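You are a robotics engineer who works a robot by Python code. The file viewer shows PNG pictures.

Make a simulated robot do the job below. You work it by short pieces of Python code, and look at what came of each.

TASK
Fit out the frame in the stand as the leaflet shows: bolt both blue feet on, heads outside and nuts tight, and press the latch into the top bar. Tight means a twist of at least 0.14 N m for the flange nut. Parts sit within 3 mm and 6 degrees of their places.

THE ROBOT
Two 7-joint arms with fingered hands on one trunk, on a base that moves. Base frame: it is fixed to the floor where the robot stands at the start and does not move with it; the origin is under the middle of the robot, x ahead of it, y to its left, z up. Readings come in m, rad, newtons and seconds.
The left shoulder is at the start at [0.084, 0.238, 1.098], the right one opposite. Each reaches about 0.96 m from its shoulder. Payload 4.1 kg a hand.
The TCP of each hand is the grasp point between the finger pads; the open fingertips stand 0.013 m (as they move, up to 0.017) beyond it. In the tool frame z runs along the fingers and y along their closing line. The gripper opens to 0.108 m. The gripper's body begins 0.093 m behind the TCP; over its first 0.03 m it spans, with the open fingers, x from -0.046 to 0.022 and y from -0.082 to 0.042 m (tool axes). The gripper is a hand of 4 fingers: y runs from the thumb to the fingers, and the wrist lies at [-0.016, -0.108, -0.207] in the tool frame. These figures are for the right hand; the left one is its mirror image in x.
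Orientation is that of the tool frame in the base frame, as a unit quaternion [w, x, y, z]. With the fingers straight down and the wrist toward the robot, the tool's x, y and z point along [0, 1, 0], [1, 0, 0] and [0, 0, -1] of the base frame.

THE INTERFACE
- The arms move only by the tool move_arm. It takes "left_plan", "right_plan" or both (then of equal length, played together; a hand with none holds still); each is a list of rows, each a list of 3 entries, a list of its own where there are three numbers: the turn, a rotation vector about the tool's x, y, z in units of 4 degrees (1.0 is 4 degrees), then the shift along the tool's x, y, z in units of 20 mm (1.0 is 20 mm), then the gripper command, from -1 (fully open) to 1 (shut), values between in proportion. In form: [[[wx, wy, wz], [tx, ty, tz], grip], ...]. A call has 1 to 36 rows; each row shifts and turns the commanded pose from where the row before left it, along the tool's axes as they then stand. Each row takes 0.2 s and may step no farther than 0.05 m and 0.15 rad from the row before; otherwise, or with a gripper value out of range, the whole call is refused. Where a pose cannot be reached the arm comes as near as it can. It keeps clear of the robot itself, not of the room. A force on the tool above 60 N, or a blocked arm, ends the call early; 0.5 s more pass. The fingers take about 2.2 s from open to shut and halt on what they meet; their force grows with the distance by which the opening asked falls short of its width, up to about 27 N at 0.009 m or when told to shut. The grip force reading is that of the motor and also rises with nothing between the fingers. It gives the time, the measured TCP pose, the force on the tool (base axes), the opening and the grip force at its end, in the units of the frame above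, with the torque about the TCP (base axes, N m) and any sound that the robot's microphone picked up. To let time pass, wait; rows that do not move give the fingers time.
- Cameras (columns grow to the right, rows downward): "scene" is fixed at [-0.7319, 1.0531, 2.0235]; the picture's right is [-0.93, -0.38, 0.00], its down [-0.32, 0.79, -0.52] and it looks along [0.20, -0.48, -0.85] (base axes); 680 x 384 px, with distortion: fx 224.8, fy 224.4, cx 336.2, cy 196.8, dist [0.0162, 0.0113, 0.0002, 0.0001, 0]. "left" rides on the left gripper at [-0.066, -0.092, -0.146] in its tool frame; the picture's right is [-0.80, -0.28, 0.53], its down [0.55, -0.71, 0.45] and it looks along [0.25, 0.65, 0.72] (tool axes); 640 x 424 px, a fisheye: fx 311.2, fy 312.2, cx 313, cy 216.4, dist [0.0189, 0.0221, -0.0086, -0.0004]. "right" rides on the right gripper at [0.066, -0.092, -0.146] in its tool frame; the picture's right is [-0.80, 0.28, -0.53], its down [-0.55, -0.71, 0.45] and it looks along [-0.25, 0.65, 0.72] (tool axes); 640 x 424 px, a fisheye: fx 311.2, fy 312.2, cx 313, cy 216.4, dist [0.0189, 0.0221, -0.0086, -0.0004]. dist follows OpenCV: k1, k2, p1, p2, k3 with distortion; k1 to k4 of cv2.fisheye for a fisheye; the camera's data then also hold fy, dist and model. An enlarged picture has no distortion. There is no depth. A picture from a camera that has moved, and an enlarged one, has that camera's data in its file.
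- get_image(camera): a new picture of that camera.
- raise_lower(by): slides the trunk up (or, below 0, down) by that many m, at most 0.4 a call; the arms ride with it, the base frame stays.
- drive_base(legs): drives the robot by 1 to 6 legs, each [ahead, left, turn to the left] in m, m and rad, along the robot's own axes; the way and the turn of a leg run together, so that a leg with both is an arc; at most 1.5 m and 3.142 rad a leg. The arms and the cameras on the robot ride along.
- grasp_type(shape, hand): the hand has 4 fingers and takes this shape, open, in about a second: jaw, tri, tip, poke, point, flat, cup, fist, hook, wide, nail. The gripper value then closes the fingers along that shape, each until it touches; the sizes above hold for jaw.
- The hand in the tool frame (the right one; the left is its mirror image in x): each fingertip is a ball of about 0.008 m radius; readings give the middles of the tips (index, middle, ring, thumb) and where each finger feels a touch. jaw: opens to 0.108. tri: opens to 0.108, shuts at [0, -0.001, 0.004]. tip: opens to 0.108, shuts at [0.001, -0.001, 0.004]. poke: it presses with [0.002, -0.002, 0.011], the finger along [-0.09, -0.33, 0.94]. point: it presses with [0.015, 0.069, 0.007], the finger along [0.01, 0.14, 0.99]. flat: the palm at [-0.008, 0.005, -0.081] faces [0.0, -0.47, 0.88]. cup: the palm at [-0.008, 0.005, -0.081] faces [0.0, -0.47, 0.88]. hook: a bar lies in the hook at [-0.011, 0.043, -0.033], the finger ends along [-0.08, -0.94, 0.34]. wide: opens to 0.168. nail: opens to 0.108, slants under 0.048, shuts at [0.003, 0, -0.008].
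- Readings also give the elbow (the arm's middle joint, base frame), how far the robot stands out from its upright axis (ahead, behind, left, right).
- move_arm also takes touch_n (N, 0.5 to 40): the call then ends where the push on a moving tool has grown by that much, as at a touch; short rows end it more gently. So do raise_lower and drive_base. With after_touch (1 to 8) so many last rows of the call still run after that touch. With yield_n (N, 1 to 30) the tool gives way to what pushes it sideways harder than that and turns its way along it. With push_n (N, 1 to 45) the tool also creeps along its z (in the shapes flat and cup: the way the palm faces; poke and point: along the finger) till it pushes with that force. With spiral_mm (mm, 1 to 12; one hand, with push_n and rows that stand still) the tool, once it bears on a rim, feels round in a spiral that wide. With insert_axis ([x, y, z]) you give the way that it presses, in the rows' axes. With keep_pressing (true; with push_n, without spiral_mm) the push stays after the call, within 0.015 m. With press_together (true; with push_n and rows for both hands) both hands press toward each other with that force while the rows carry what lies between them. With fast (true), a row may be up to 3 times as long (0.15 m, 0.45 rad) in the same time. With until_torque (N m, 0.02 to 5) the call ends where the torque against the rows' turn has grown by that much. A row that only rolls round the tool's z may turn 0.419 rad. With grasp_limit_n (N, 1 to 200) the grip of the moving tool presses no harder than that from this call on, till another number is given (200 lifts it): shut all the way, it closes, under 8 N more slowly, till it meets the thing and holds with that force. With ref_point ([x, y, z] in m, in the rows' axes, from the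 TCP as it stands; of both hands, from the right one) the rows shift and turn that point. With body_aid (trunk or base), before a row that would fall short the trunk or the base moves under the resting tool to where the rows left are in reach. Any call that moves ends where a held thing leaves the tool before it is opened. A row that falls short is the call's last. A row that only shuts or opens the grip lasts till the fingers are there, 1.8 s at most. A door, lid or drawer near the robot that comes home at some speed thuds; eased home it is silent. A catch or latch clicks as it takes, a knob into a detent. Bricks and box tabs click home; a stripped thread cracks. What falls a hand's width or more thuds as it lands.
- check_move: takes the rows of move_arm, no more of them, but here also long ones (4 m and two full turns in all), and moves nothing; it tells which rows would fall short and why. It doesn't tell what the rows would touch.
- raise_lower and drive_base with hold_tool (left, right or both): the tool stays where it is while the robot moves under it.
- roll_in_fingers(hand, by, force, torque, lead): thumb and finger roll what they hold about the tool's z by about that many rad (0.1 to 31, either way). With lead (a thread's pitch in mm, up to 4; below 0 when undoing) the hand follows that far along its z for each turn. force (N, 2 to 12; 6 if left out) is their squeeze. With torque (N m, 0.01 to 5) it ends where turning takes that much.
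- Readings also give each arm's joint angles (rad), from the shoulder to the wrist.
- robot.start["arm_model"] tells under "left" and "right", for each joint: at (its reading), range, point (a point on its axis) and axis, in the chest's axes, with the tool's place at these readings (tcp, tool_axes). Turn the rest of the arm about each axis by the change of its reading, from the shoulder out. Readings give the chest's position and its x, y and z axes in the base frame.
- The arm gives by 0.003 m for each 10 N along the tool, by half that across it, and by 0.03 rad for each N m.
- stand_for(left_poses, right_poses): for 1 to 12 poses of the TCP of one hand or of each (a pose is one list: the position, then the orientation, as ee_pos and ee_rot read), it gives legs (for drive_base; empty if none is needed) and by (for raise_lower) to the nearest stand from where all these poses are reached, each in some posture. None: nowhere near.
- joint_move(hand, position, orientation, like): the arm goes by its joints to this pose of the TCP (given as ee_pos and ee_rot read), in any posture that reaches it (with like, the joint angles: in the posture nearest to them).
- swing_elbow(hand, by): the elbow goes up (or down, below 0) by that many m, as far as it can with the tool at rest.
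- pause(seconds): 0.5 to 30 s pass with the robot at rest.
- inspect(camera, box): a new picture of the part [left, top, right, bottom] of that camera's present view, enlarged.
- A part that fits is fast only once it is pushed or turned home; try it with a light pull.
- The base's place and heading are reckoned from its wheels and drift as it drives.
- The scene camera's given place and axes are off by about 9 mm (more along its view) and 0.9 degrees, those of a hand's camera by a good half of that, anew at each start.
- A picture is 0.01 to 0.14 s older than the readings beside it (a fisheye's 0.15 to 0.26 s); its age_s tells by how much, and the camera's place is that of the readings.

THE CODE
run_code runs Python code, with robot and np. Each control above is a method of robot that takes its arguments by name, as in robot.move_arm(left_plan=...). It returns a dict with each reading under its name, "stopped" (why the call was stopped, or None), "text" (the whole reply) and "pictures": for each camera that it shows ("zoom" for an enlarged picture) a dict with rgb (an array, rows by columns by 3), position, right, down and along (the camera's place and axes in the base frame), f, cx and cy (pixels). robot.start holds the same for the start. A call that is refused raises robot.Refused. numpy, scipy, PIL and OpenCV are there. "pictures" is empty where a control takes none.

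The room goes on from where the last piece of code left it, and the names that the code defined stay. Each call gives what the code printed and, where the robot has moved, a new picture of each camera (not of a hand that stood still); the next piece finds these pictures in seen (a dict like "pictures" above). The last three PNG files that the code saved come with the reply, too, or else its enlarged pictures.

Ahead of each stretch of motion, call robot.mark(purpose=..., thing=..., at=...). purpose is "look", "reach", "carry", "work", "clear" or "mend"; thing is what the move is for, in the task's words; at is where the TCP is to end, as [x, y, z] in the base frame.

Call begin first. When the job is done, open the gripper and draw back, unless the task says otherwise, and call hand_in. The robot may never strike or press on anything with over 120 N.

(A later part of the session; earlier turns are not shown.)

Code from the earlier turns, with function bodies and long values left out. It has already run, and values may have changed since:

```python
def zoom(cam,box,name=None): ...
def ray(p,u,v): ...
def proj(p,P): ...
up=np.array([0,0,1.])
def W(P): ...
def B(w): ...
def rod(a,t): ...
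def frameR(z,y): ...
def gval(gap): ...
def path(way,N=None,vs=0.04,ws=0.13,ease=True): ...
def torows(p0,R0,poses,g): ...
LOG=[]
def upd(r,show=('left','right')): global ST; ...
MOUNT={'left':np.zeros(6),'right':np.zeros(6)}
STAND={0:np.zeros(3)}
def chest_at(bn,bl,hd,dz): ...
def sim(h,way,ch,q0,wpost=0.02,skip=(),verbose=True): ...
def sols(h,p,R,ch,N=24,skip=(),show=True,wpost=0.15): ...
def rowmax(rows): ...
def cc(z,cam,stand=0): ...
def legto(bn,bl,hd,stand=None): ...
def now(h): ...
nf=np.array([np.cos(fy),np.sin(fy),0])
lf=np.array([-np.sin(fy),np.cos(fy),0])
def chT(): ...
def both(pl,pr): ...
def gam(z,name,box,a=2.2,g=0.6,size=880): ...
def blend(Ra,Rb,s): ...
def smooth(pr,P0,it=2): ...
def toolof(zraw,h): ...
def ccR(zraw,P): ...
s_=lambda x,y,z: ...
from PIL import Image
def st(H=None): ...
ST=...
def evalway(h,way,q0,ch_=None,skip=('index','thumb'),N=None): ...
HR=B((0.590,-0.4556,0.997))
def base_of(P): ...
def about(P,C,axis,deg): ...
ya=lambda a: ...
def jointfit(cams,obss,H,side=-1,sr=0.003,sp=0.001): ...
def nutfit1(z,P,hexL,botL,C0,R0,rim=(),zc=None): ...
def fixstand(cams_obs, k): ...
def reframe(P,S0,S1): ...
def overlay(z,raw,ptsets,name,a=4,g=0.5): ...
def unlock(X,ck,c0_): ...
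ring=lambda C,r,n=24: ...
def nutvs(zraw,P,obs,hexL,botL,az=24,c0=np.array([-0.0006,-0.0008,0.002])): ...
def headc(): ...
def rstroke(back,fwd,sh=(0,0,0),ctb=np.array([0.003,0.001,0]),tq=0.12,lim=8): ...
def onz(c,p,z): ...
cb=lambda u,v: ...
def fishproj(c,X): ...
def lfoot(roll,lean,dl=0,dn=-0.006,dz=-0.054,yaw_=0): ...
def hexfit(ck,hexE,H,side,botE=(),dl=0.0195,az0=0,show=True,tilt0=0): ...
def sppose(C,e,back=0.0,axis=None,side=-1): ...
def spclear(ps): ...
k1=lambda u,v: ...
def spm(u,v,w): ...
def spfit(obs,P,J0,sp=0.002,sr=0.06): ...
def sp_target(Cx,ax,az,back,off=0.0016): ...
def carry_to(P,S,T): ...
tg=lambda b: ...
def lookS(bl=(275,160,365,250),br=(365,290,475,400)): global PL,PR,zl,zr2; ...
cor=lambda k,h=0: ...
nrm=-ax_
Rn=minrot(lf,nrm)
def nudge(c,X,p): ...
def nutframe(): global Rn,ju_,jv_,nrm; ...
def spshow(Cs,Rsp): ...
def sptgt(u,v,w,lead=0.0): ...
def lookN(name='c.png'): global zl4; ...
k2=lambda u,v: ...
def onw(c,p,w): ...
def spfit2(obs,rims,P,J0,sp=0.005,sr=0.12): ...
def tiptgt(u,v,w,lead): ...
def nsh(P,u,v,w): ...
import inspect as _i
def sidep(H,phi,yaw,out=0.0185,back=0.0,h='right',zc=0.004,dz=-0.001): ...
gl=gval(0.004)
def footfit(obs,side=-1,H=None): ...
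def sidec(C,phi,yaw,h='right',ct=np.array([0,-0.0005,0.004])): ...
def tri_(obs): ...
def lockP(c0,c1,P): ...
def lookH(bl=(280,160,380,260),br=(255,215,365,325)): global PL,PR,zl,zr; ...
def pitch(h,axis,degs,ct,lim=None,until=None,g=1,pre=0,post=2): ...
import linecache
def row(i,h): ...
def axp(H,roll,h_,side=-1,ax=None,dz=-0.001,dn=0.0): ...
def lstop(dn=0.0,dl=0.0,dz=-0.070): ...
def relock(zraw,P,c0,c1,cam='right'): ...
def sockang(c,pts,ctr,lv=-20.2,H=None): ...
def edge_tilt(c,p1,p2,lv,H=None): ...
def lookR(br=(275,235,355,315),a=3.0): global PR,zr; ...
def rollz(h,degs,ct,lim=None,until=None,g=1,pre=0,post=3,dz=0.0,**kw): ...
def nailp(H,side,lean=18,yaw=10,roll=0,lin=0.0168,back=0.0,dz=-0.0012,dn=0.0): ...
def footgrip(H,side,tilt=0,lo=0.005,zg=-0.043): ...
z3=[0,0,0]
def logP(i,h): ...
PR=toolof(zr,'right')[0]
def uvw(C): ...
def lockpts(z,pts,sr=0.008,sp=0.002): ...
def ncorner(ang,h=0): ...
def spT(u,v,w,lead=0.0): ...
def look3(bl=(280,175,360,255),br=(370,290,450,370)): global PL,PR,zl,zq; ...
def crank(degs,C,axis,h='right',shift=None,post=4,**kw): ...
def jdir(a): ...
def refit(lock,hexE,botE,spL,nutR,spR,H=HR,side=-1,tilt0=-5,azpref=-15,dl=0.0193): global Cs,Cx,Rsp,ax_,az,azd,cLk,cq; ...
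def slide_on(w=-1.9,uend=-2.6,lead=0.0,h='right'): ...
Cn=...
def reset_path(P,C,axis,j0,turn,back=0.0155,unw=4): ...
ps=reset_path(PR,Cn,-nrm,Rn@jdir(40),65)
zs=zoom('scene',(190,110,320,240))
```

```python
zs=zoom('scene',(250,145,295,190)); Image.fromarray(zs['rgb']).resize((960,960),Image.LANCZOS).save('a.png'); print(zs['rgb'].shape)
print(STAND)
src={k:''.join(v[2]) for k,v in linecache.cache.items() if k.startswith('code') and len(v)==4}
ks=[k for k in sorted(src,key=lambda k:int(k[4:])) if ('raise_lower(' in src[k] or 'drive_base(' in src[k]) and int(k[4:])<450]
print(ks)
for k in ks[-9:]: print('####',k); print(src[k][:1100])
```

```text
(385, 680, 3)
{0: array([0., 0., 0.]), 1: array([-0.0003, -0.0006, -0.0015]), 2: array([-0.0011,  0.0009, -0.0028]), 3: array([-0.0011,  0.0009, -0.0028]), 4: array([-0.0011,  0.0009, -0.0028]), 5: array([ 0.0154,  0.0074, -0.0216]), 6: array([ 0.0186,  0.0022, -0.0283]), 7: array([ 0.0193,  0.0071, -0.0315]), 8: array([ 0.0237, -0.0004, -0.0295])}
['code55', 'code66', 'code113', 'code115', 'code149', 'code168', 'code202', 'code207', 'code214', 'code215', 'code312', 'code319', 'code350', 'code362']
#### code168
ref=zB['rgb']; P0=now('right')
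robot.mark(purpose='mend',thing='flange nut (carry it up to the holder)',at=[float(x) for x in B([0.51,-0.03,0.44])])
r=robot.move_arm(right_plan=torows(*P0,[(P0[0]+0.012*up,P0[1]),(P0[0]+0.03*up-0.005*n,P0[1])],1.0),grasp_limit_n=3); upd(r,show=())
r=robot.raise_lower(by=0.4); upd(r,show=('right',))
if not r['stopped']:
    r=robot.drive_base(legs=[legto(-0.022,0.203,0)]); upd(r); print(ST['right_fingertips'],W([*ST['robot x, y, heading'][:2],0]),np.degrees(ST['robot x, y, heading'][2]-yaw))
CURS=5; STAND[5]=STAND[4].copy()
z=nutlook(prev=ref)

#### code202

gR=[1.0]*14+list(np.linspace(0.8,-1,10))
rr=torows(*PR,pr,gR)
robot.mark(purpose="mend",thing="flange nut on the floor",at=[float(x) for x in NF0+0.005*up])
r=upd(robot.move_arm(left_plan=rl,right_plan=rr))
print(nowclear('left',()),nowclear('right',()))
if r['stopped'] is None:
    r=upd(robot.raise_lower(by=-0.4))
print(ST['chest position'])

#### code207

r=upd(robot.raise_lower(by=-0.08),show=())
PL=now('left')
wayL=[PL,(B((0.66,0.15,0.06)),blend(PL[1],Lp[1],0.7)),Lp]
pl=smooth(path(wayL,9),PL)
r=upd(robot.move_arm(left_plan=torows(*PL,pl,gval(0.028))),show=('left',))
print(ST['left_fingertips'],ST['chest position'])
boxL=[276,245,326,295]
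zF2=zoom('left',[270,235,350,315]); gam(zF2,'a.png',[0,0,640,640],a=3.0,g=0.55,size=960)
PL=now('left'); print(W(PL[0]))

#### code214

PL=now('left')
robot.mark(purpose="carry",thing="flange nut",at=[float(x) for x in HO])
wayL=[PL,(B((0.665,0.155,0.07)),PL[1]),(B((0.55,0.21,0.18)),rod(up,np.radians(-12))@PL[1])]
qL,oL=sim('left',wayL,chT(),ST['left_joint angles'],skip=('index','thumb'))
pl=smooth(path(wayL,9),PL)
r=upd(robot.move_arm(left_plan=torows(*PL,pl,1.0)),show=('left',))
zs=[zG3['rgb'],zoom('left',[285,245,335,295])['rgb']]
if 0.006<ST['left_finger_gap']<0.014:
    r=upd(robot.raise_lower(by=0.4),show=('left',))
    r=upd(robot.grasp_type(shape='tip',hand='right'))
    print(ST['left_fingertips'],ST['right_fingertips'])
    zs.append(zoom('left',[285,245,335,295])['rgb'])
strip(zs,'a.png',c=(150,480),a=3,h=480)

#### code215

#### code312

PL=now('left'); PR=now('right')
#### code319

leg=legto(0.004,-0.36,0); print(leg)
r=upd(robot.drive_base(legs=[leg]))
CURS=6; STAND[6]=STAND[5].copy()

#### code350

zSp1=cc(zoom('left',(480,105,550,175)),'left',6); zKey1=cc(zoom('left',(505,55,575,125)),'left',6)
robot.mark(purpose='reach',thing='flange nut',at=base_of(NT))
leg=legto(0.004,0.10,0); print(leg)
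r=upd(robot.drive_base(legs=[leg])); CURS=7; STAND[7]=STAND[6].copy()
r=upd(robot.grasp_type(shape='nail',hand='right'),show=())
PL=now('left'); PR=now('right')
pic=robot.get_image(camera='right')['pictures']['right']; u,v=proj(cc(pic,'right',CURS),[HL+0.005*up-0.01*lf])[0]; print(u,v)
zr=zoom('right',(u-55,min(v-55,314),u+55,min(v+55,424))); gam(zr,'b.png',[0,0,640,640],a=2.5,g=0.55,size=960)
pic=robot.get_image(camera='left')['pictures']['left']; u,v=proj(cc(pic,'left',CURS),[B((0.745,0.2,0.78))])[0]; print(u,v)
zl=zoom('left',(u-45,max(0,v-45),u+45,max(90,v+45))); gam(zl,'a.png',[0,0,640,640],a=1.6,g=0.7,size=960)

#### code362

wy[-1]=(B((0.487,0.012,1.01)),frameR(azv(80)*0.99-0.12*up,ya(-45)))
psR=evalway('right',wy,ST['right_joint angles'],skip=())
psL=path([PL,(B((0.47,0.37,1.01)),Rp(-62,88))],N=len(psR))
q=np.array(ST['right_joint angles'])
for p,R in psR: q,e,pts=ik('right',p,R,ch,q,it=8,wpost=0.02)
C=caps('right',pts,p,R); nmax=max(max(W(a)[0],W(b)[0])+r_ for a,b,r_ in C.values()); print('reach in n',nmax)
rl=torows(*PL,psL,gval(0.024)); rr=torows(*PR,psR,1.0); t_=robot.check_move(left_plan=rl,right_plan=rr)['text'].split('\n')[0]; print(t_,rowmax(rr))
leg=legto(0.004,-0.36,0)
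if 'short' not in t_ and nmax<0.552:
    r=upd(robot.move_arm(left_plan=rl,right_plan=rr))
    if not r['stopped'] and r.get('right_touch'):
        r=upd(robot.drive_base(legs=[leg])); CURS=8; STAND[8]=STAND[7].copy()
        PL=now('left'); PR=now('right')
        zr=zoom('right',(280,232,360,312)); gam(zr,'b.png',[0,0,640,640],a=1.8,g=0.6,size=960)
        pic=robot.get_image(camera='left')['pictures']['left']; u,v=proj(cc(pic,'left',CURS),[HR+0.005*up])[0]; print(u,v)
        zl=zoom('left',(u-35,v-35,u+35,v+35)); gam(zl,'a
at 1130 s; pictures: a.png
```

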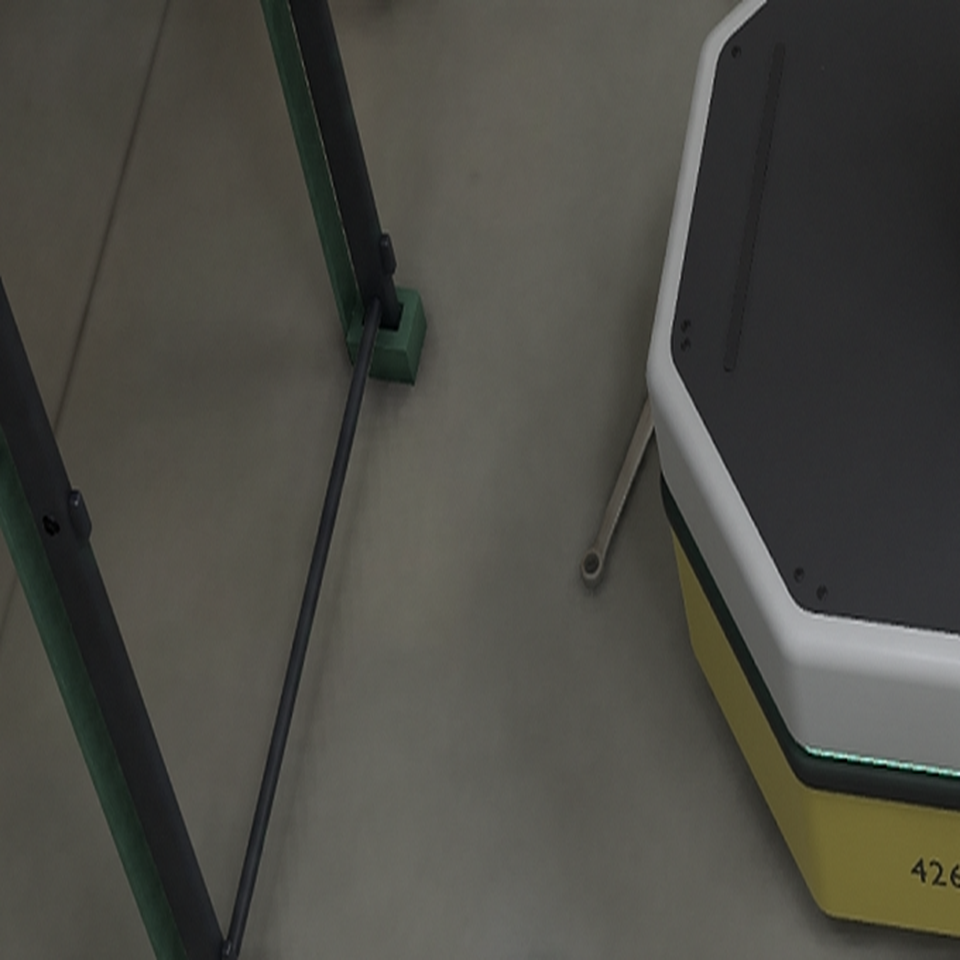

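```python
print(MOUNT.keys())
cs_=cc(zs,'scene',0) if 'scene' in MOUNT else zs
def fl(c,u,v,zz=0.005):
    o,d=ray(c,u,v); return o+d*(zz-o[2])/d[2]
k_=lambda u,v:((u+0.5)*680/960-0.5,(v+0.5)*385/960-0.5)
for nm,p,zz in (('ring',(592,563),0.009),('handle',(650,402),0.005),('stand foot front-left',(414,384),0.0),('stand foot front-right',(427,322),0.0),('base corner',(692,655),0.02)):
    print(nm,W(fl(cs_,*k_(*p),zz)).round(3))
for k in ('code147','code148','code149','code150','code200','code201','code203','code204','code205','code206'):
    if k in src: print('####',k); print(src[k][:900])
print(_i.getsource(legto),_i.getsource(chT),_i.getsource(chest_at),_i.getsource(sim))
```

```text
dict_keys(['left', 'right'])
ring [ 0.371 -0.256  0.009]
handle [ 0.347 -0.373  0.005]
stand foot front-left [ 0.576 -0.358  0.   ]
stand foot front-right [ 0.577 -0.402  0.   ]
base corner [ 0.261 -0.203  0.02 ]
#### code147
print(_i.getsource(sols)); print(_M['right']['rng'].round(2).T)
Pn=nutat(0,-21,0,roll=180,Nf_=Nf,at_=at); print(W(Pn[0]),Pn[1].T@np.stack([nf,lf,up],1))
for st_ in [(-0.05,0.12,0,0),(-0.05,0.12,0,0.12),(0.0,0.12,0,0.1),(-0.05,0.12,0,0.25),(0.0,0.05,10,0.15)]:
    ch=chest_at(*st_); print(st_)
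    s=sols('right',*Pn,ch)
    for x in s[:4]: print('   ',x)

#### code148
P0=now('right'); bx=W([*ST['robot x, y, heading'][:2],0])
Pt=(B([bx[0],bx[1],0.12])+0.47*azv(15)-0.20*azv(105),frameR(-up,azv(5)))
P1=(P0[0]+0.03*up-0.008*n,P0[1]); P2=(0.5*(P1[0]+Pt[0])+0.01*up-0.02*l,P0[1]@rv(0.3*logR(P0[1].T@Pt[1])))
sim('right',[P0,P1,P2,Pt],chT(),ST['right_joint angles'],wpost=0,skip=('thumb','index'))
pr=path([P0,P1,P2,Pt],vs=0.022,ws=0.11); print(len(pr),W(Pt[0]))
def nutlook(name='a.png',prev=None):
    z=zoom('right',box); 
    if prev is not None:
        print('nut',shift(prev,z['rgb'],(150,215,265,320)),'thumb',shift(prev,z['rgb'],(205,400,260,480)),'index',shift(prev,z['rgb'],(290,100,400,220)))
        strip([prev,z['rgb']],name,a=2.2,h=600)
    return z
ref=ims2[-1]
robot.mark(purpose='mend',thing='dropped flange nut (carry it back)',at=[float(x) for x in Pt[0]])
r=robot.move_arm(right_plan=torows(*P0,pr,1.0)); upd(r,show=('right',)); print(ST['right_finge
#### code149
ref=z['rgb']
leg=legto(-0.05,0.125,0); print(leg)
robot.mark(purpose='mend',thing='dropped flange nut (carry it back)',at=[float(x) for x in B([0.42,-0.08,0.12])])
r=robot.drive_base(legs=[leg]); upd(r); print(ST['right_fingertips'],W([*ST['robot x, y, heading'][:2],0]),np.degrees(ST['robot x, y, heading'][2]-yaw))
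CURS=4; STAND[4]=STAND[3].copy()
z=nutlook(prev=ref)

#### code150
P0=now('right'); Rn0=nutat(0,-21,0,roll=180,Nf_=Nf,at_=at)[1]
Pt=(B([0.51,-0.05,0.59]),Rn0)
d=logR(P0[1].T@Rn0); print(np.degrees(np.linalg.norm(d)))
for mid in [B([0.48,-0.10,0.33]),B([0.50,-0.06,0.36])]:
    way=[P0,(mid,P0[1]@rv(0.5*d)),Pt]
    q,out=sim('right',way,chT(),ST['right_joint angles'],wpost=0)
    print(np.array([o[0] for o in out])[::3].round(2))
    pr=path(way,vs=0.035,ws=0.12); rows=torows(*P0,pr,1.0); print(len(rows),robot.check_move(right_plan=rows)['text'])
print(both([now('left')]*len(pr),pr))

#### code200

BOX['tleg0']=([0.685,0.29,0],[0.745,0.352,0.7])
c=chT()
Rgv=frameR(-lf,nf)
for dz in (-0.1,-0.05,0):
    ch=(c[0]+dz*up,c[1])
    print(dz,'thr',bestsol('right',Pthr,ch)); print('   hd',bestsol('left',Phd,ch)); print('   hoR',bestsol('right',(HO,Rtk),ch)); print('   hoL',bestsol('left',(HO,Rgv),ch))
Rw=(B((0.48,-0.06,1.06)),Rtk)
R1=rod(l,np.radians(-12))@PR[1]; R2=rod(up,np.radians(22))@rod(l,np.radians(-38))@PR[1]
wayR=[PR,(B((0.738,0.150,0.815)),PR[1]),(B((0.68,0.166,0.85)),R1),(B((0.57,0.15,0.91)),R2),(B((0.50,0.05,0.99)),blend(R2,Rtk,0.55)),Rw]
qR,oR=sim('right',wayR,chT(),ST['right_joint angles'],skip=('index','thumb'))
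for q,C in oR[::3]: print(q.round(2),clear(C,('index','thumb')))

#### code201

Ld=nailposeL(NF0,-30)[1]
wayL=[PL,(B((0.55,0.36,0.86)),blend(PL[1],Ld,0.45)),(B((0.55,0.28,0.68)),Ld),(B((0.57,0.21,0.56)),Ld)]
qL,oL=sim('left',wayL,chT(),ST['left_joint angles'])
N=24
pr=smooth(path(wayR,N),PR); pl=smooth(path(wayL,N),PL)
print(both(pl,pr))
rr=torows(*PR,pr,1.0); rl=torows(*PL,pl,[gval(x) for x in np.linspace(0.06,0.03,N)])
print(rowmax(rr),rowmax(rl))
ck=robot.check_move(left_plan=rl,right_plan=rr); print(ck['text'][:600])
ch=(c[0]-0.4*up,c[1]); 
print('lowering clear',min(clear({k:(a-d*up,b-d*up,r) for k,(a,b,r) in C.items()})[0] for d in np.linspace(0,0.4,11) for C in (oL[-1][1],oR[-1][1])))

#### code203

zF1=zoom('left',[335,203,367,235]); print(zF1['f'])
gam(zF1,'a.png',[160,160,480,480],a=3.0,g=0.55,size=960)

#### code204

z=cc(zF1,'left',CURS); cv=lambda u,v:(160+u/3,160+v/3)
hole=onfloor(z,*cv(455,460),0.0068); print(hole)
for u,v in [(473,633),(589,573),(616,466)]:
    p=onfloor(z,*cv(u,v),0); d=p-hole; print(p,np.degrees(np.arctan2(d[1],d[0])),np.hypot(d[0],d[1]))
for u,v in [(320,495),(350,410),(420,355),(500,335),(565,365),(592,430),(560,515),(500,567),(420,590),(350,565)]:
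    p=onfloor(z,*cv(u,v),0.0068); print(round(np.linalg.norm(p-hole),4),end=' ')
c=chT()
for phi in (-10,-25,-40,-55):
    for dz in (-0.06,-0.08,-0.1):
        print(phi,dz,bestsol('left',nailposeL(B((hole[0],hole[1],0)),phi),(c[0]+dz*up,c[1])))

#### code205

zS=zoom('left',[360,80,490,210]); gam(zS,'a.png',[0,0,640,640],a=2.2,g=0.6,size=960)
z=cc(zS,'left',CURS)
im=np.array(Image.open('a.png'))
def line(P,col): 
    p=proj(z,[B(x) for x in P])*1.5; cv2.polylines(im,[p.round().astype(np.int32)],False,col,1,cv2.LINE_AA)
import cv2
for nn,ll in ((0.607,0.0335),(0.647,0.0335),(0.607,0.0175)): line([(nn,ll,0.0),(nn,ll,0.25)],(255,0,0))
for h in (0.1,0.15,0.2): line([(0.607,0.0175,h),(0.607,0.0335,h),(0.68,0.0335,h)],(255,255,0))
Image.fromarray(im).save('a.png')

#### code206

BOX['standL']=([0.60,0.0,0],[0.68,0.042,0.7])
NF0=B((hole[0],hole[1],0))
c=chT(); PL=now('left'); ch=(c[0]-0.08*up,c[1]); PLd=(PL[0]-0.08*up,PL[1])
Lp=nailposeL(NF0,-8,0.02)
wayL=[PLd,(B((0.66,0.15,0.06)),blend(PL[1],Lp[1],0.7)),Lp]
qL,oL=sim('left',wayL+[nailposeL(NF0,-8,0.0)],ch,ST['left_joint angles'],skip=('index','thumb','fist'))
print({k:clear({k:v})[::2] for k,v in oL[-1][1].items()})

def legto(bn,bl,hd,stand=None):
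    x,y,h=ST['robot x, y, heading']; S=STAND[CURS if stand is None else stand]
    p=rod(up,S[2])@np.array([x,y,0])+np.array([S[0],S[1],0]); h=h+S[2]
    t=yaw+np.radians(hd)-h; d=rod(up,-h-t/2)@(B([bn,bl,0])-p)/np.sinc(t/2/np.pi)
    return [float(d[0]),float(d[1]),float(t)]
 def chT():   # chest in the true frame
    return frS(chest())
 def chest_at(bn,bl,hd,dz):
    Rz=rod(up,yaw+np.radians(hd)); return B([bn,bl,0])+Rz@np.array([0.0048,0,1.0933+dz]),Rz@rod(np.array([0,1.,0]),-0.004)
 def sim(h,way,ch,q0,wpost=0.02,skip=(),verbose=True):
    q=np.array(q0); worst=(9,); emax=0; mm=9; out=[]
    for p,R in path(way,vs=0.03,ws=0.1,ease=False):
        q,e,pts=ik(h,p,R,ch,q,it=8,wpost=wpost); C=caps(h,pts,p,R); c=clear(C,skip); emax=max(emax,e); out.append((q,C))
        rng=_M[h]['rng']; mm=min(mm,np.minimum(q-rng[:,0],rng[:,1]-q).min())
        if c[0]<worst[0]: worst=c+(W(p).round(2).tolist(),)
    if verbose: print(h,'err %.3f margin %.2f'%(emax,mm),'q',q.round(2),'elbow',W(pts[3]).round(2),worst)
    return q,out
at 1130 s; pictures: none, as the robot has not moved
```

```python
SPc=B([0.374,-0.386,0.0]); xs=B([0.2,0.98,0]); xs/=np.linalg.norm(xs); Rf=frameR(-up,np.cross(-up,xs)); print(W(Rf[:,0]),W(Rf[:,1]))
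for bn,bl in ((-0.10,-0.22),(-0.14,-0.22),(-0.18,-0.22),(-0.14,-0.16)):
    for dz in (-0.45,-0.52,-0.58):
        s=sols('right',SPc,Rf,chest_at(bn,bl,0,dz),N=10,skip=('index','thumb','fist'),show=False)
        print(bn,bl,dz,[(o[0].round(2).tolist(),round(o[1],2),o[2].round(2).tolist()) for o in s[:1]])
print(W(chT()[0]))
```

```text
[0.2    0.9798 0.    ] [ 0.9798 -0.2     0.    ]
-0.1 -0.22 -0.45 [([0.24, 0.14, -1.06, 1.34, -0.3, -0.98, 1.11], np.float64(0.54), [-0.03, -0.53, 0.28])]
-0.1 -0.22 -0.52 [([0.16, 0.09, -0.91, 1.57, -0.29, -1.15, 0.88], np.float64(0.49), [-0.05, -0.51, 0.2])]
-0.1 -0.22 -0.58 [([0.34, 0.24, -1.09, 1.77, -0.14, -1.36, 1.06], np.float64(0.64), [-0.01, -0.58, 0.16])]
-0.14 -0.22 -0.45 [([0.24, -0.01, -0.87, 1.2, -0.34, -0.9, 0.94], np.float64(0.39), [-0.05, -0.48, 0.28])]
-0.14 -0.22 -0.52 [([0.37, 0.16, -1.07, 1.48, -0.16, -1.15, 1.07], np.float64(0.56), [-0.03, -0.55, 0.22])]
-0.14 -0.22 -0.58 [([0.46, 0.23, -1.12, 1.66, -0.06, -1.32, 1.12], np.float64(0.63), [-0.0, -0.58, 0.18])]
-0.18 -0.22 -0.45 [([0.66, 0.18, -1.5, 1.12, 0.01, -0.9, 1.53], np.float64(0.58), [0.02, -0.57, 0.35])]
-0.18 -0.22 -0.52 [([0.37, 0.03, -0.9, 1.32, -0.19, -1.08, 0.92], np.float64(0.43), [-0.05, -0.51, 0.22])]
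-0.18 -0.22 -0.58 [([0.4, 0.06, -0.9, 1.51, -0.13, -1.26, 0.89], np.float64(0.46), [-0.04, -0.52, 0.17])]
-0.14 -0.16 -0.45 [([0.34, 0.2, -1.03, 1.27, -0.17, -0.89, 1.08], np.float64(0.6), [-0.04, -0.5, 0.29])]
-0.14 -0.16 -0.52 [([0.38, 0.28, -1.04, 1.52, -0.08, -1.1, 1.05], np.float64(0.68), [-0.03, -0.53, 0.23])]
-0.14 -0.16 -0.58 [([0.37, 0.27, -0.96, 1.69, -0.05, -1.26, 0.95], np.float64(0.67), [-0.03, -0.53, 0.17])]
[ 0.0121 -0.3503  1.1058]
at 1130 s; pictures: none, as the robot has not moved
```

```python
bn,bl=-0.13,-0.21
for dz in (-0.36,-0.39):
    print(dz); sols('right',SPc,Rf,chest_at(bn,bl,0,dz),N=16,skip=('index','thumb','fist'))
PLn=now('left'); PRn=now('right'); c_=chT(); dB=B([bn,bl,0])-B([*W(c_[0])[:2],0])+0.0048*nf; print(W(dB))
Rmid=(SPc-dB+(0.4+0.22)*up-0.02*nf,Rf); print(W(Rmid[0]))
wayR=[PRn,(B([0.49,-0.50,0.98]),blend(PRn[1],Rf,0.35)),(B([0.485,-0.53,0.80]),blend(PRn[1],Rf,0.85)),Rmid]
wayL=[PLn,(PLn[0]+0.03*lf,PLn[1]),(B([0.53,-0.30,0.99]),PLn[1])]
psR=evalway('right',wayR,ST['right_joint angles'],skip=(),N=20); psL=evalway('left',wayL,ST['left_joint angles'],N=10)
psL=psL+[psL[-1]]*10; print(both(psL,psR))
rowsL=torows(*PLn,psL,gval(0.012)); rowsR=torows(*PRn,psR,np.linspace(0.9,0.2,20)); print(rowmax(rowsR)); print(robot.check_move(left_plan=rowsL,right_plan=rowsR)['text'])
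```

```text
-0.36
    [ 0.32 -0.02 -0.99  0.78 -0.45 -0.61  1.26] m 0.38 elbow [-0.01 -0.47  0.38] (np.float64(0.047), 'palm', 'floor')
    [ 0.23 -0.16 -0.63  0.75 -0.62 -0.53  1.01] m 0.24 elbow [-0.02 -0.42  0.37] (np.float64(0.047), 'palm', 'floor')
-0.39
    [ 0.25 -0.03 -0.87  0.96 -0.42 -0.7   1.06] m 0.37 elbow [-0.03 -0.46  0.34] (np.float64(0.047), 'palm', 'floor')
[-0.1373  0.1403  0.    ]
[ 0.4913 -0.5261  0.62  ]
right 20 err 0.107 margin 0.03 [ 0.1   0.9  -0.34  2.48  0.68 -0.27  1.03] clear (np.float64(0.035), 'fist', 'footR') 0 qend [ 0.27  0.67 -1.05  2.09 -0.09 -1.5   1.42] elbow [ 0.2 -0.8  0.8]
left 10 err 0.000 margin 0.59 [ 0.67  0.9  -1.16  1.92  0.71  0.98  0.63] clear (np.float64(0.03), 'fist', 'legR') 0 qend [ 0.67  0.9  -1.16  1.92  0.71  0.98  0.63] elbow [0.3  0.15 0.93]
(np.float64(0.106), 'index', 'thumb', 0)
(np.float64(0.11545901248796671), np.float64(0.03232852349663074))
every row is in reach
left fingertips at the last pose, as now bent (base frame): [[0.572, -0.162, 1.003], [0.565, -0.109, 0.981], [0.579, -0.096, 0.973], [0.568, -0.164, 0.982]]
right fingertips at the last pose, as now bent (base frame): [[0.595, -0.362, 0.615], [0.595, -0.381, 0.617], [0.591, -0.399, 0.691], [0.587, -0.37, 0.617]]
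at 1134 s; pictures: scene, left
```

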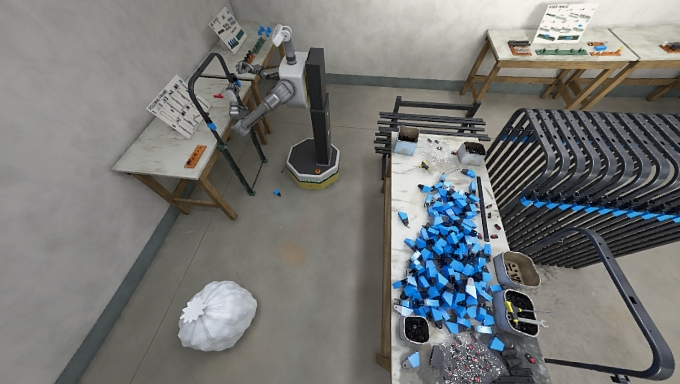

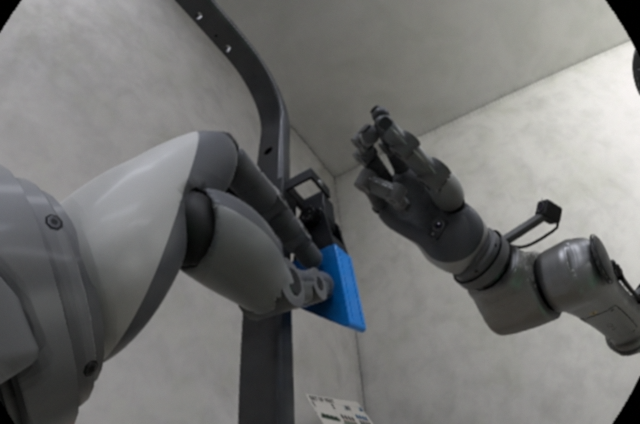

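```python
Rmid=(SPc-dB+(0.4+0.17)*up-0.02*nf,Rf)
wayR=[PRn,(B([0.51,-0.48,0.92]),blend(PRn[1],Rf,0.1)),(B([0.50,-0.52,0.76]),blend(PRn[1],Rf,0.5)),Rmid]
psR=evalway('right',wayR,ST['right_joint angles'],skip=(),N=20)
rowsR=torows(*PRn,psR,np.linspace(0.9,0.0,20)); print(rowmax(rowsR)); tx=robot.check_move(left_plan=rowsL,right_plan=rowsR)['text'].split('\n')[0]; print(tx)
if 'every row' in tx:
    robot.mark(purpose='mend',thing='spanner on the floor',at=base_of(SPc))
    r=upd(robot.move_arm(left_plan=rowsL,right_plan=rowsR))
    if not r['stopped']:
        leg=legto(bn,bl,0); print(leg)
        r=upd(robot.drive_base(legs=[leg])); CURS=9; STAND[9]=STAND[8].copy(); ch=chT()
        zl=zoom('left',(220,150,440,370),'b.png')
        p=robot.get_image(camera='right')['pictures']['right']; print(proj(cc(p,'right',9),[SPc]))
```

```text
right 20 err 0.000 margin 0.23 [-0.13  0.76 -0.48  2.28  0.4  -0.42  0.87] clear (np.float64(0.023), 'fist', 'footR') 1 qend [ 0.01  0.36 -0.72  1.92 -0.27 -1.32  1.04] elbow [ 0.11 -0.71  0.74]
(np.float64(0.1120484711342984), np.float64(0.03137357191760349))
every row is in reach
t 1142.8 stopped: None
left W [ 0.5133 -0.2936  0.9917] F(W) [-0.342 -0.532  0.6  ] T(W) [-0.0363  0.0196 -0.01  ] gap 0.0123 gf 0.1 elbowW [0.3052 0.1614 0.9686] q [0.831, 0.953, -1.363, 1.97, 0.876, 1.04, 0.471]
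right W [ 0.482  -0.5069  0.5693] F(W) [-0.0247 -0.0969  0.4   ] T(W) [-0.0025 -0.0097  0.03  ] gap 0.0529 gf 0.1 elbowW [ 0.0846 -0.6684  0.7295] q [-0.047, 0.267, -0.635, 1.916, -0.312, -1.309, 0.913]
  > left joints allow a turn about the tool's z of: [6.283, -4.189]
  > right joints allow a turn about the tool's z of: [0.873, -5.585]
[10.47546801343432, -7.369272452471307, 24.741466924564754]
Traceback (most recent call last):
  File "code521", line 11, in <module>
    r=upd(robot.drive_base(legs=[leg])); CURS=9; STAND[9]=STAND[8].copy(); ch=chT()
          ~~~~~~~~~~~~~~~~^^^^^^^^^^^^
Refused: 10.47546801343432 is not a number from -1.5 to 1.5
at 1143 s; pictures: scene, right, left
```

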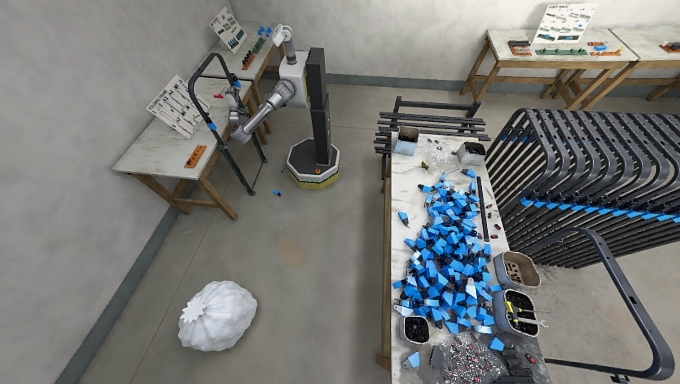

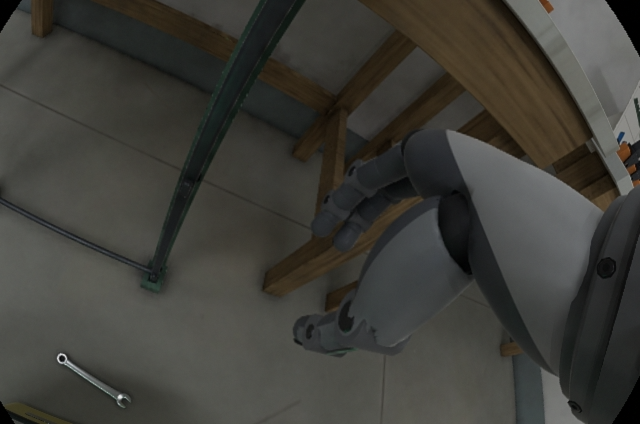

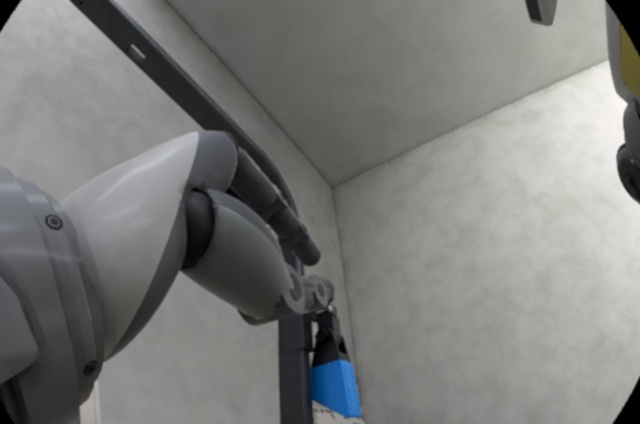

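```python
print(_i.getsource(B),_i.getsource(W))
yaw=float(np.arctan2(B([1,0,0])[1],B([1,0,0])[0])); print(yaw,ST['robot x, y, heading'],STAND[8])
zr=zoom('right',(45,330,139,424)); PR=toolof(zr,'right')[0]; gam(zr,'a.png',[0,0,640,640],a=1.6,g=0.7,size=960)
zl=zoom('left',(290,300,390,400)); gam(zl,'b.png',[0,0,640,640],a=2.2,g=0.6,size=960)
print(legto(bn,bl,0))
for dz in (-0.36,-0.39):
    print(dz); sols('right',SPc,Rf,chest_at(bn,bl,0,dz),N=16,skip=('index','thumb','fist'))
```

```text
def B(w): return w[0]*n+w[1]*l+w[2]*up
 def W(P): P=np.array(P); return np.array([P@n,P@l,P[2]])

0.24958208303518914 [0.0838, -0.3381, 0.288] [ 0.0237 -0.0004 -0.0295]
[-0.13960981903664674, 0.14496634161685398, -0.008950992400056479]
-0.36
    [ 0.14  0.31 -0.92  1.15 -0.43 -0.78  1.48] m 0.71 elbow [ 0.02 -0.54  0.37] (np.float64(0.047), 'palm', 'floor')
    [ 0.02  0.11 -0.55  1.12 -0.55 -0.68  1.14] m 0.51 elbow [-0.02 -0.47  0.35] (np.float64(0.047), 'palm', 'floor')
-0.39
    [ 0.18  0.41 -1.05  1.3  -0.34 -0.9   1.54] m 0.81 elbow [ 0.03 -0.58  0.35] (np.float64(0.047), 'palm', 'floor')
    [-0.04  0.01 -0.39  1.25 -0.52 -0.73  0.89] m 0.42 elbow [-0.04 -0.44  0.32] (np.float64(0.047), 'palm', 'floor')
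at 1143 s; pictures: a.png, b.png
```

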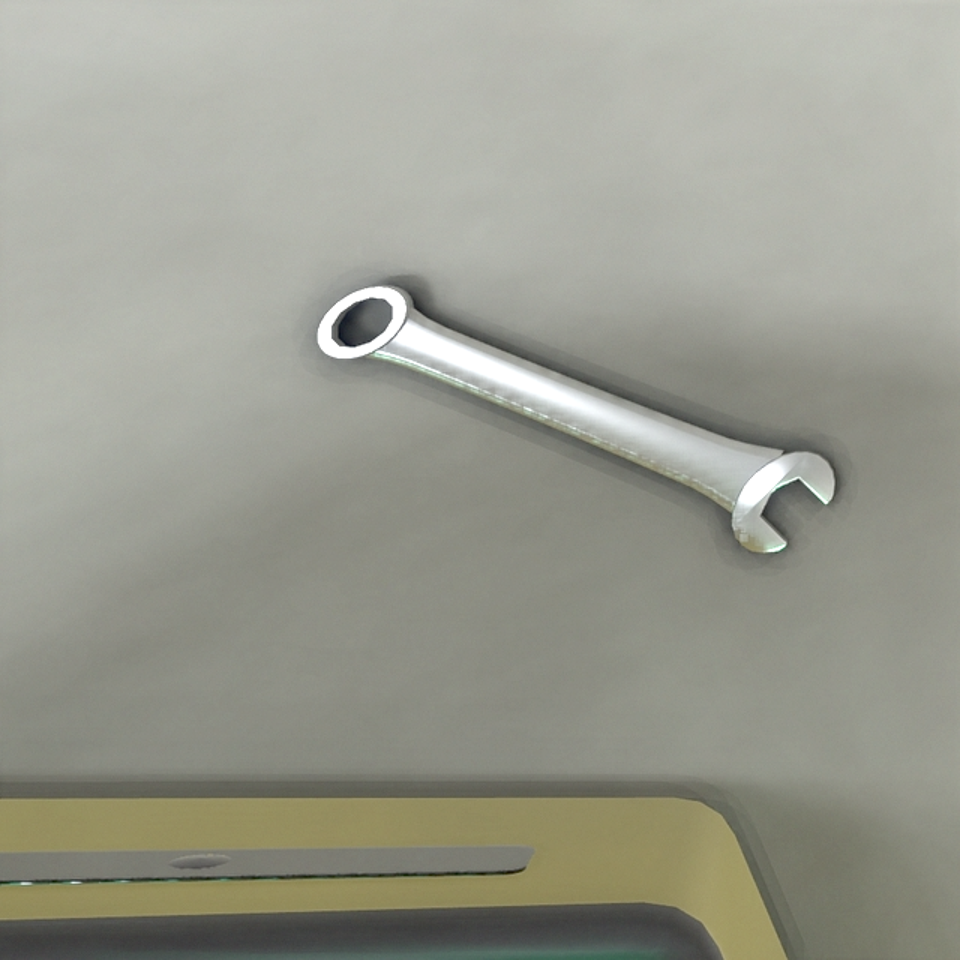

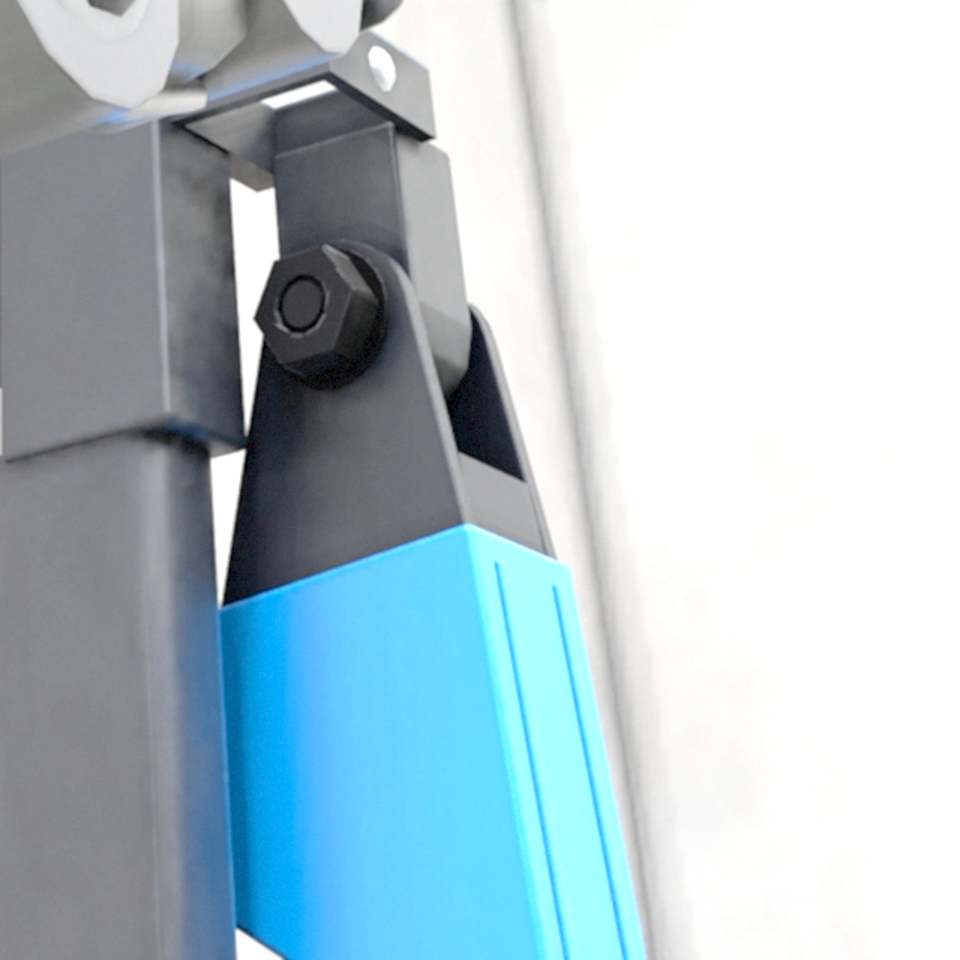

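```python
c0=ccR(zr,PR); Rg_,Js=onz(c0,(366,322),0.009),onz(c0,(792,503),0.0065); print(W(Rg_),W(Js),np.linalg.norm(Rg_-Js))
leg=legto(bn,bl,0)
r=upd(robot.drive_base(legs=[leg]),()); CURS=9; STAND[9]=STAND[8].copy()
if not r['stopped']:
    upd(robot.grasp_type(shape='nail',hand='right'),())
    r=upd(robot.raise_lower(by=-0.39)); ch=chT(); print(W(ch[0]))
    p=robot.get_image(camera='right')['pictures']['right']; uv=proj(cc(p,'right',9),[Rg_,Js]); print(uv); m=uv.mean(0)
    zr=zoom('right',(m[0]-100,min(m[1]-100,224),m[0]+100,min(m[1]+100,424))); PR=toolof(zr,'right')[0]; gam(zr,'a.png',[0,0,640,640],a=1.5,g=0.7,size=960)
```

```text
[ 0.3835 -0.3033  0.009 ] [ 0.3444 -0.4495  0.0065] 0.15133402041619354
t 1144.8 stopped: None
t 1145.7 stopped: None
t 1151.1 stopped: None
left W [ 0.3696 -0.1613  0.6023] F(W) [-0.3135  0.3895 -0.3   ] T(W) [-0.0025 -0.0097  0.    ] gap 0.0123 gf 0.1 elbowW [0.1655 0.2966 0.5794] q [0.833, 0.953, -1.361, 1.97, 0.878, 1.04, 0.471]
right W [ 0.3366 -0.3731  0.181 ] F(W) [ 0.1691 -0.1463 -0.5   ] T(W) [ 0.0097 -0.0025 -0.03  ] gap 0.1008 gf 0.1 elbowW [-0.0605 -0.5327  0.3417] q [-0.044, 0.267, -0.635, 1.916, -0.311, -1.311, 0.915]
[-0.1301 -0.2123  0.7153]
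[[164.0592 264.5674]
 [280.8325 339.4653]]
at 1152 s; pictures: scene, right, left, a.png
```

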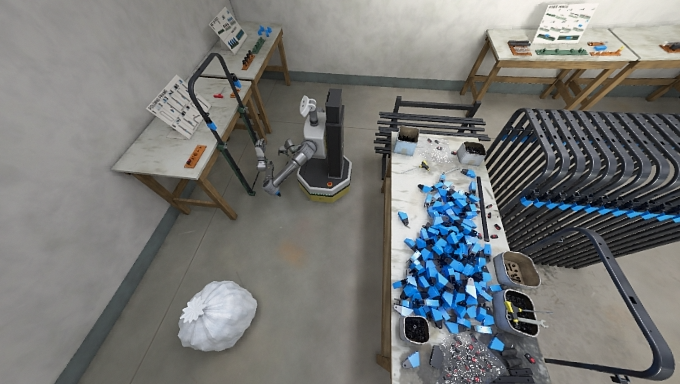

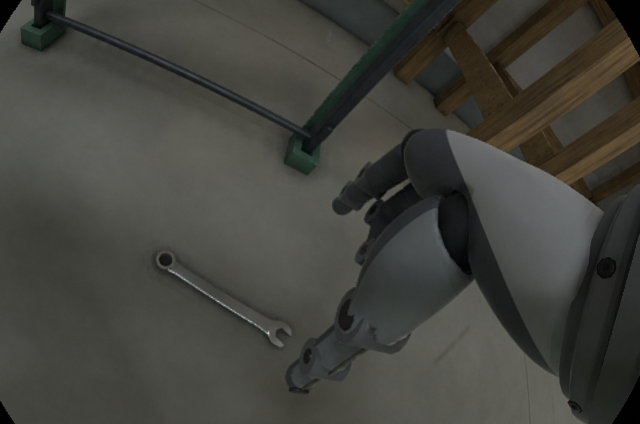

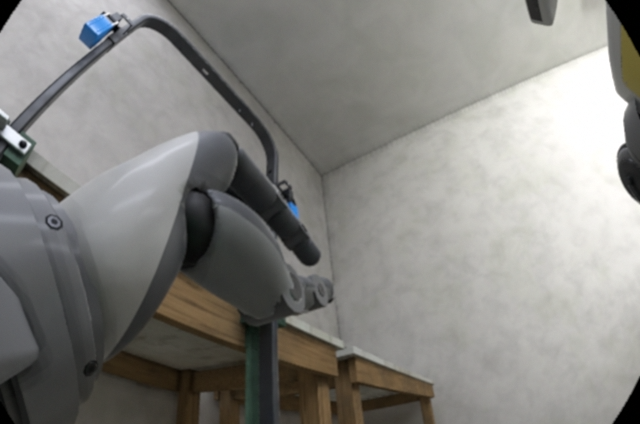

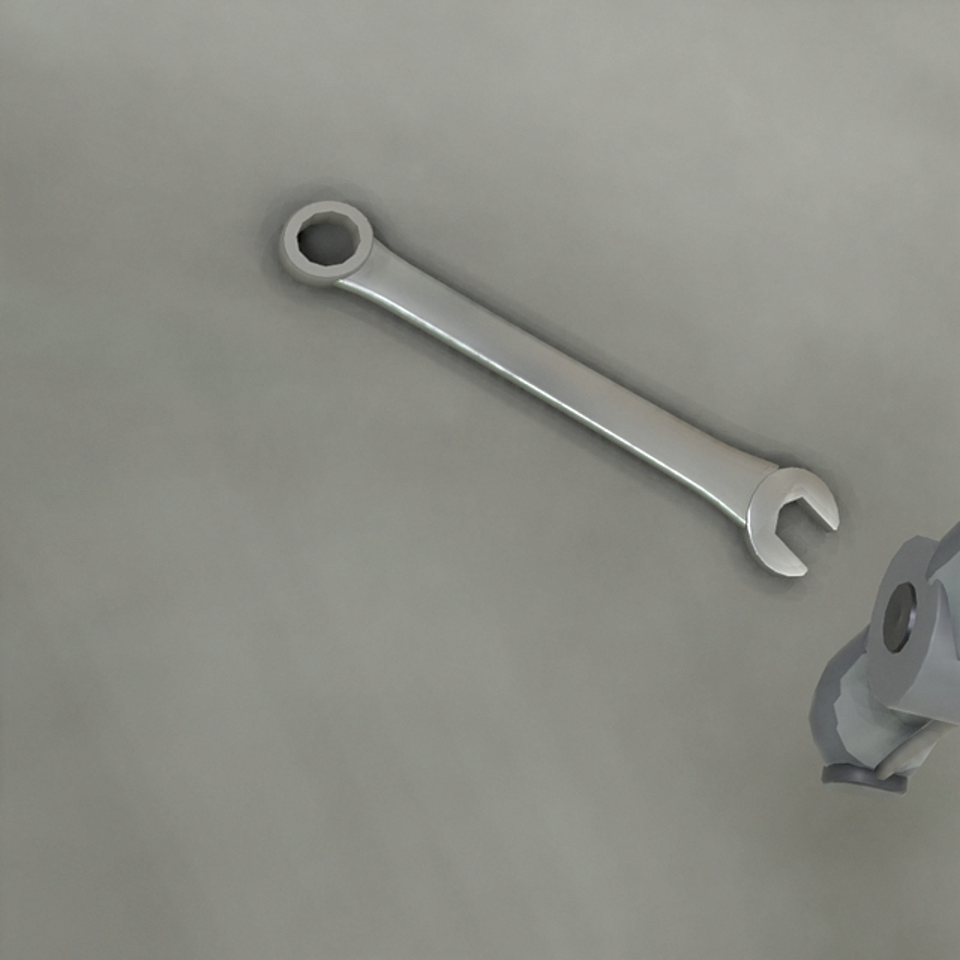

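```python
c0=ccR(zr,PR); Rg_,Js=onz(c0,(329,238),0.009),onz(c0,(798,526),0.007); print(W(Rg_),W(Js),np.linalg.norm(Rg_-Js))
xs=Rg_-Js; xs[2]=0; xs/=np.linalg.norm(xs); Rf=frameR(-up,np.cross(-up,xs)); G=Js+0.070*xs; G[2]=0
def floorT(h): return (G+h*up-Rf@np.array([0.002,0,0.0]),Rf)
ps=path([PR,floorT(0.06),floorT(0.02)],N=10); ps=smooth(ps,PR,1)
robot.mark(purpose='mend',thing='spanner on the floor',at=base_of(G))
upd(robot.move_arm(right_plan=torows(*PR,ps,np.linspace(-0.8,gval(0.024),10))),('right',)); print(ST['right_fingertips'])
zr=zoom('right',(190,170,400,380)); PR=toolof(zr,'right')[0]; gam(zr,'a.png',[0,0,640,640],a=1.5,g=0.7,size=960); print(W(PR[0]),W(PR[1][:,2]))
```

```text
[ 0.3877 -0.3043  0.009 ] [ 0.3478 -0.4497  0.007 ] 0.15078960123783214
t 1154.7 stopped: None
right W [ 0.3549 -0.3673  0.018 ] F(W) [-0.4864 -0.2888  0.8   ] T(W) [0.0196 0.0363 0.    ] gap 0.0266 gf 4.7 elbowW [-0.0177 -0.5334  0.3433] q [0.077, 0.284, -0.82, 1.323, -0.426, -0.922, 1.368]
  > right joints allow a turn about the tool's z of: [0.0, -2.967]
[[0.0006, 0.0217, -0.0073], [-0.0093, -0.0038, -0.0521], [-0.0277, -0.0084, -0.0603], [-0.0003, -0.0201, -0.009]]
[ 0.3648 -0.3844  0.0189] [-0.0027  0.0018 -1.    ]
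at 1155 s; pictures: scene, right, a.png
```

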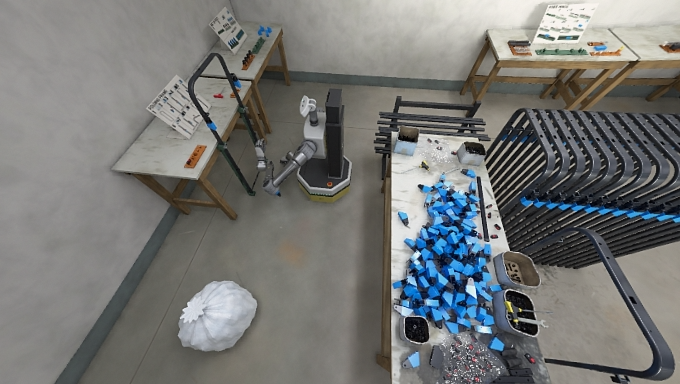

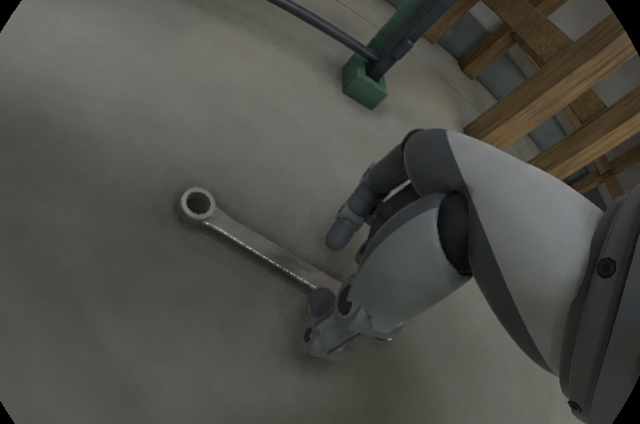

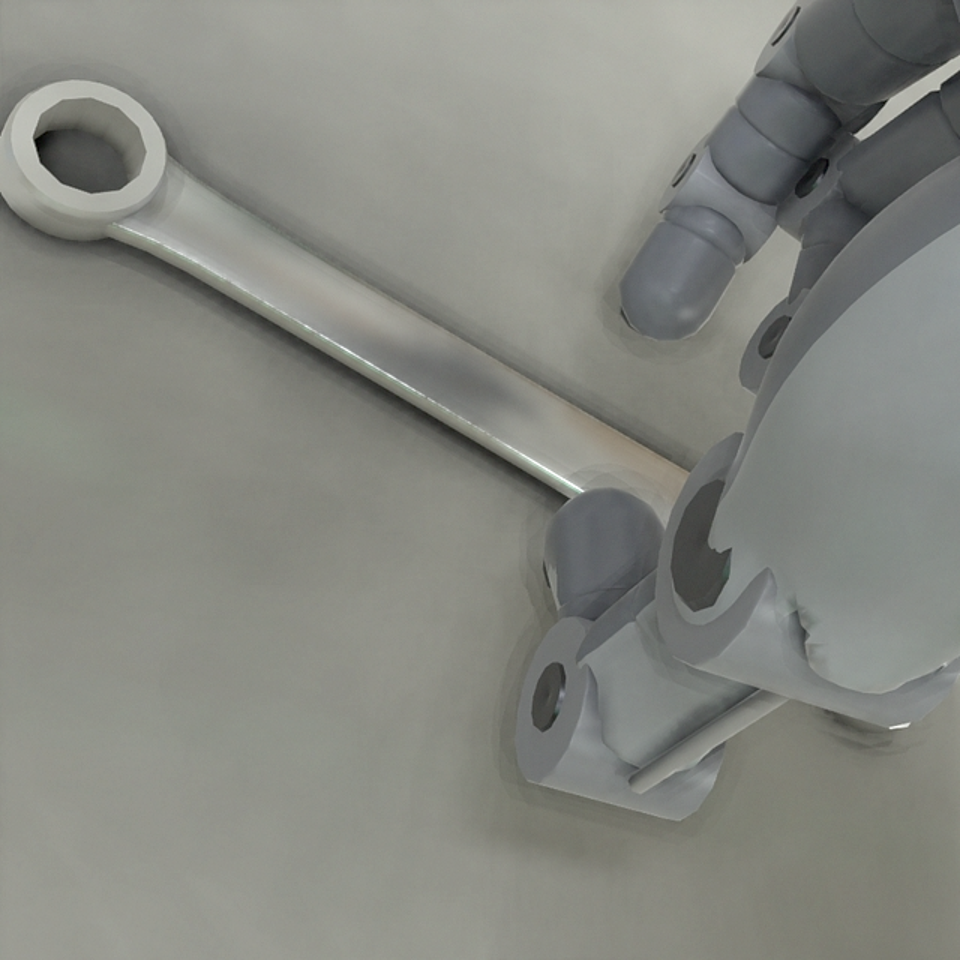

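```python
c0=ccR(zr,PR); tl=lambda X:(PR[1].T@(X-PR[0])*1000).round(1)
ring_=onz(c0,(90,146),0.009); print('ring',tl(ring_))
E=[tl(onz(c0,p,0.0052)) for p in ((400,303),(680,466),(290,317),(570,486))]; print(E)
yf=np.interp(0,[E[1][0],E[0][0]],[E[1][1],E[0][1]]); yn=E[3][1]+(E[2][1]-E[3][1])*(0-E[3][0])/(E[2][0]-E[3][0]); ym=(yf+yn)/2; print(yf,yn,ym)
ang=np.degrees(np.arctan2(tl(ring_)[1]-ym,tl(ring_)[0])); print('angle',ang)
dx=tl(ring_)[0]-80.0-1.5; dy=ym-0.0
rows=[[[0,0,ang/4],s_(dx,dy,6),gval(0.022)],[z3,s_(0,0,6),gval(0.022)]]+[[z3,s_(0,0,2.5),gval(0.022)]]*5
upd(robot.move_arm(right_plan=rows,touch_n=3),('right',)); print(ST['right_fingertips'])
zr=zoom('right',(190,170,400,380)); PR=toolof(zr,'right')[0]; gam(zr,'a.png',[0,0,640,640],a=1.5,g=0.7,size=960); print(W(PR[0]))
```

```text
ring [83.9  2.1 10. ]
[array([34.2,  9.3, 13.8]), array([-20.7,  11.1,  13.7]), array([48. , -2.6, 13.8]), array([-2.6, -2.8, 13.8])]
10.421311475409837 -2.7897233201581026 3.815794077625867
angle -1.1715620714143138
t 1156.6 stopped: stopped in row 6 (right hand): the force on the tool changed by as much as was asked; the commanded pose now lies on the row's line, as far along as the tool got
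right W [ 0.3585 -0.3645  0.0009] F(W) [-0.0931  0.8493  0.1   ] T(W) [ 0.0072 -0.0122  0.02  ] gap 0.0214 gf 0.0 elbowW [-0.0064 -0.5264  0.3415] q [0.101, 0.272, -0.834, 1.237, -0.436, -0.862, 1.396]
  > right joints allow a turn about the tool's z of: [0.0, -2.618]
  > stopped in row 6 (right hand): the force on the tool changed by as much as was asked; the commanded pose now lies on the row's line, as far along as the tool got
[[0.0021, 0.0187, -0.0072], [-0.0097, -0.0039, -0.0519], [-0.0277, -0.0084, -0.0603], [-0.0006, -0.0184, -0.0089]]
[ 0.3704 -0.383   0.0016]
at 1157 s; pictures: scene, right, a.png
```

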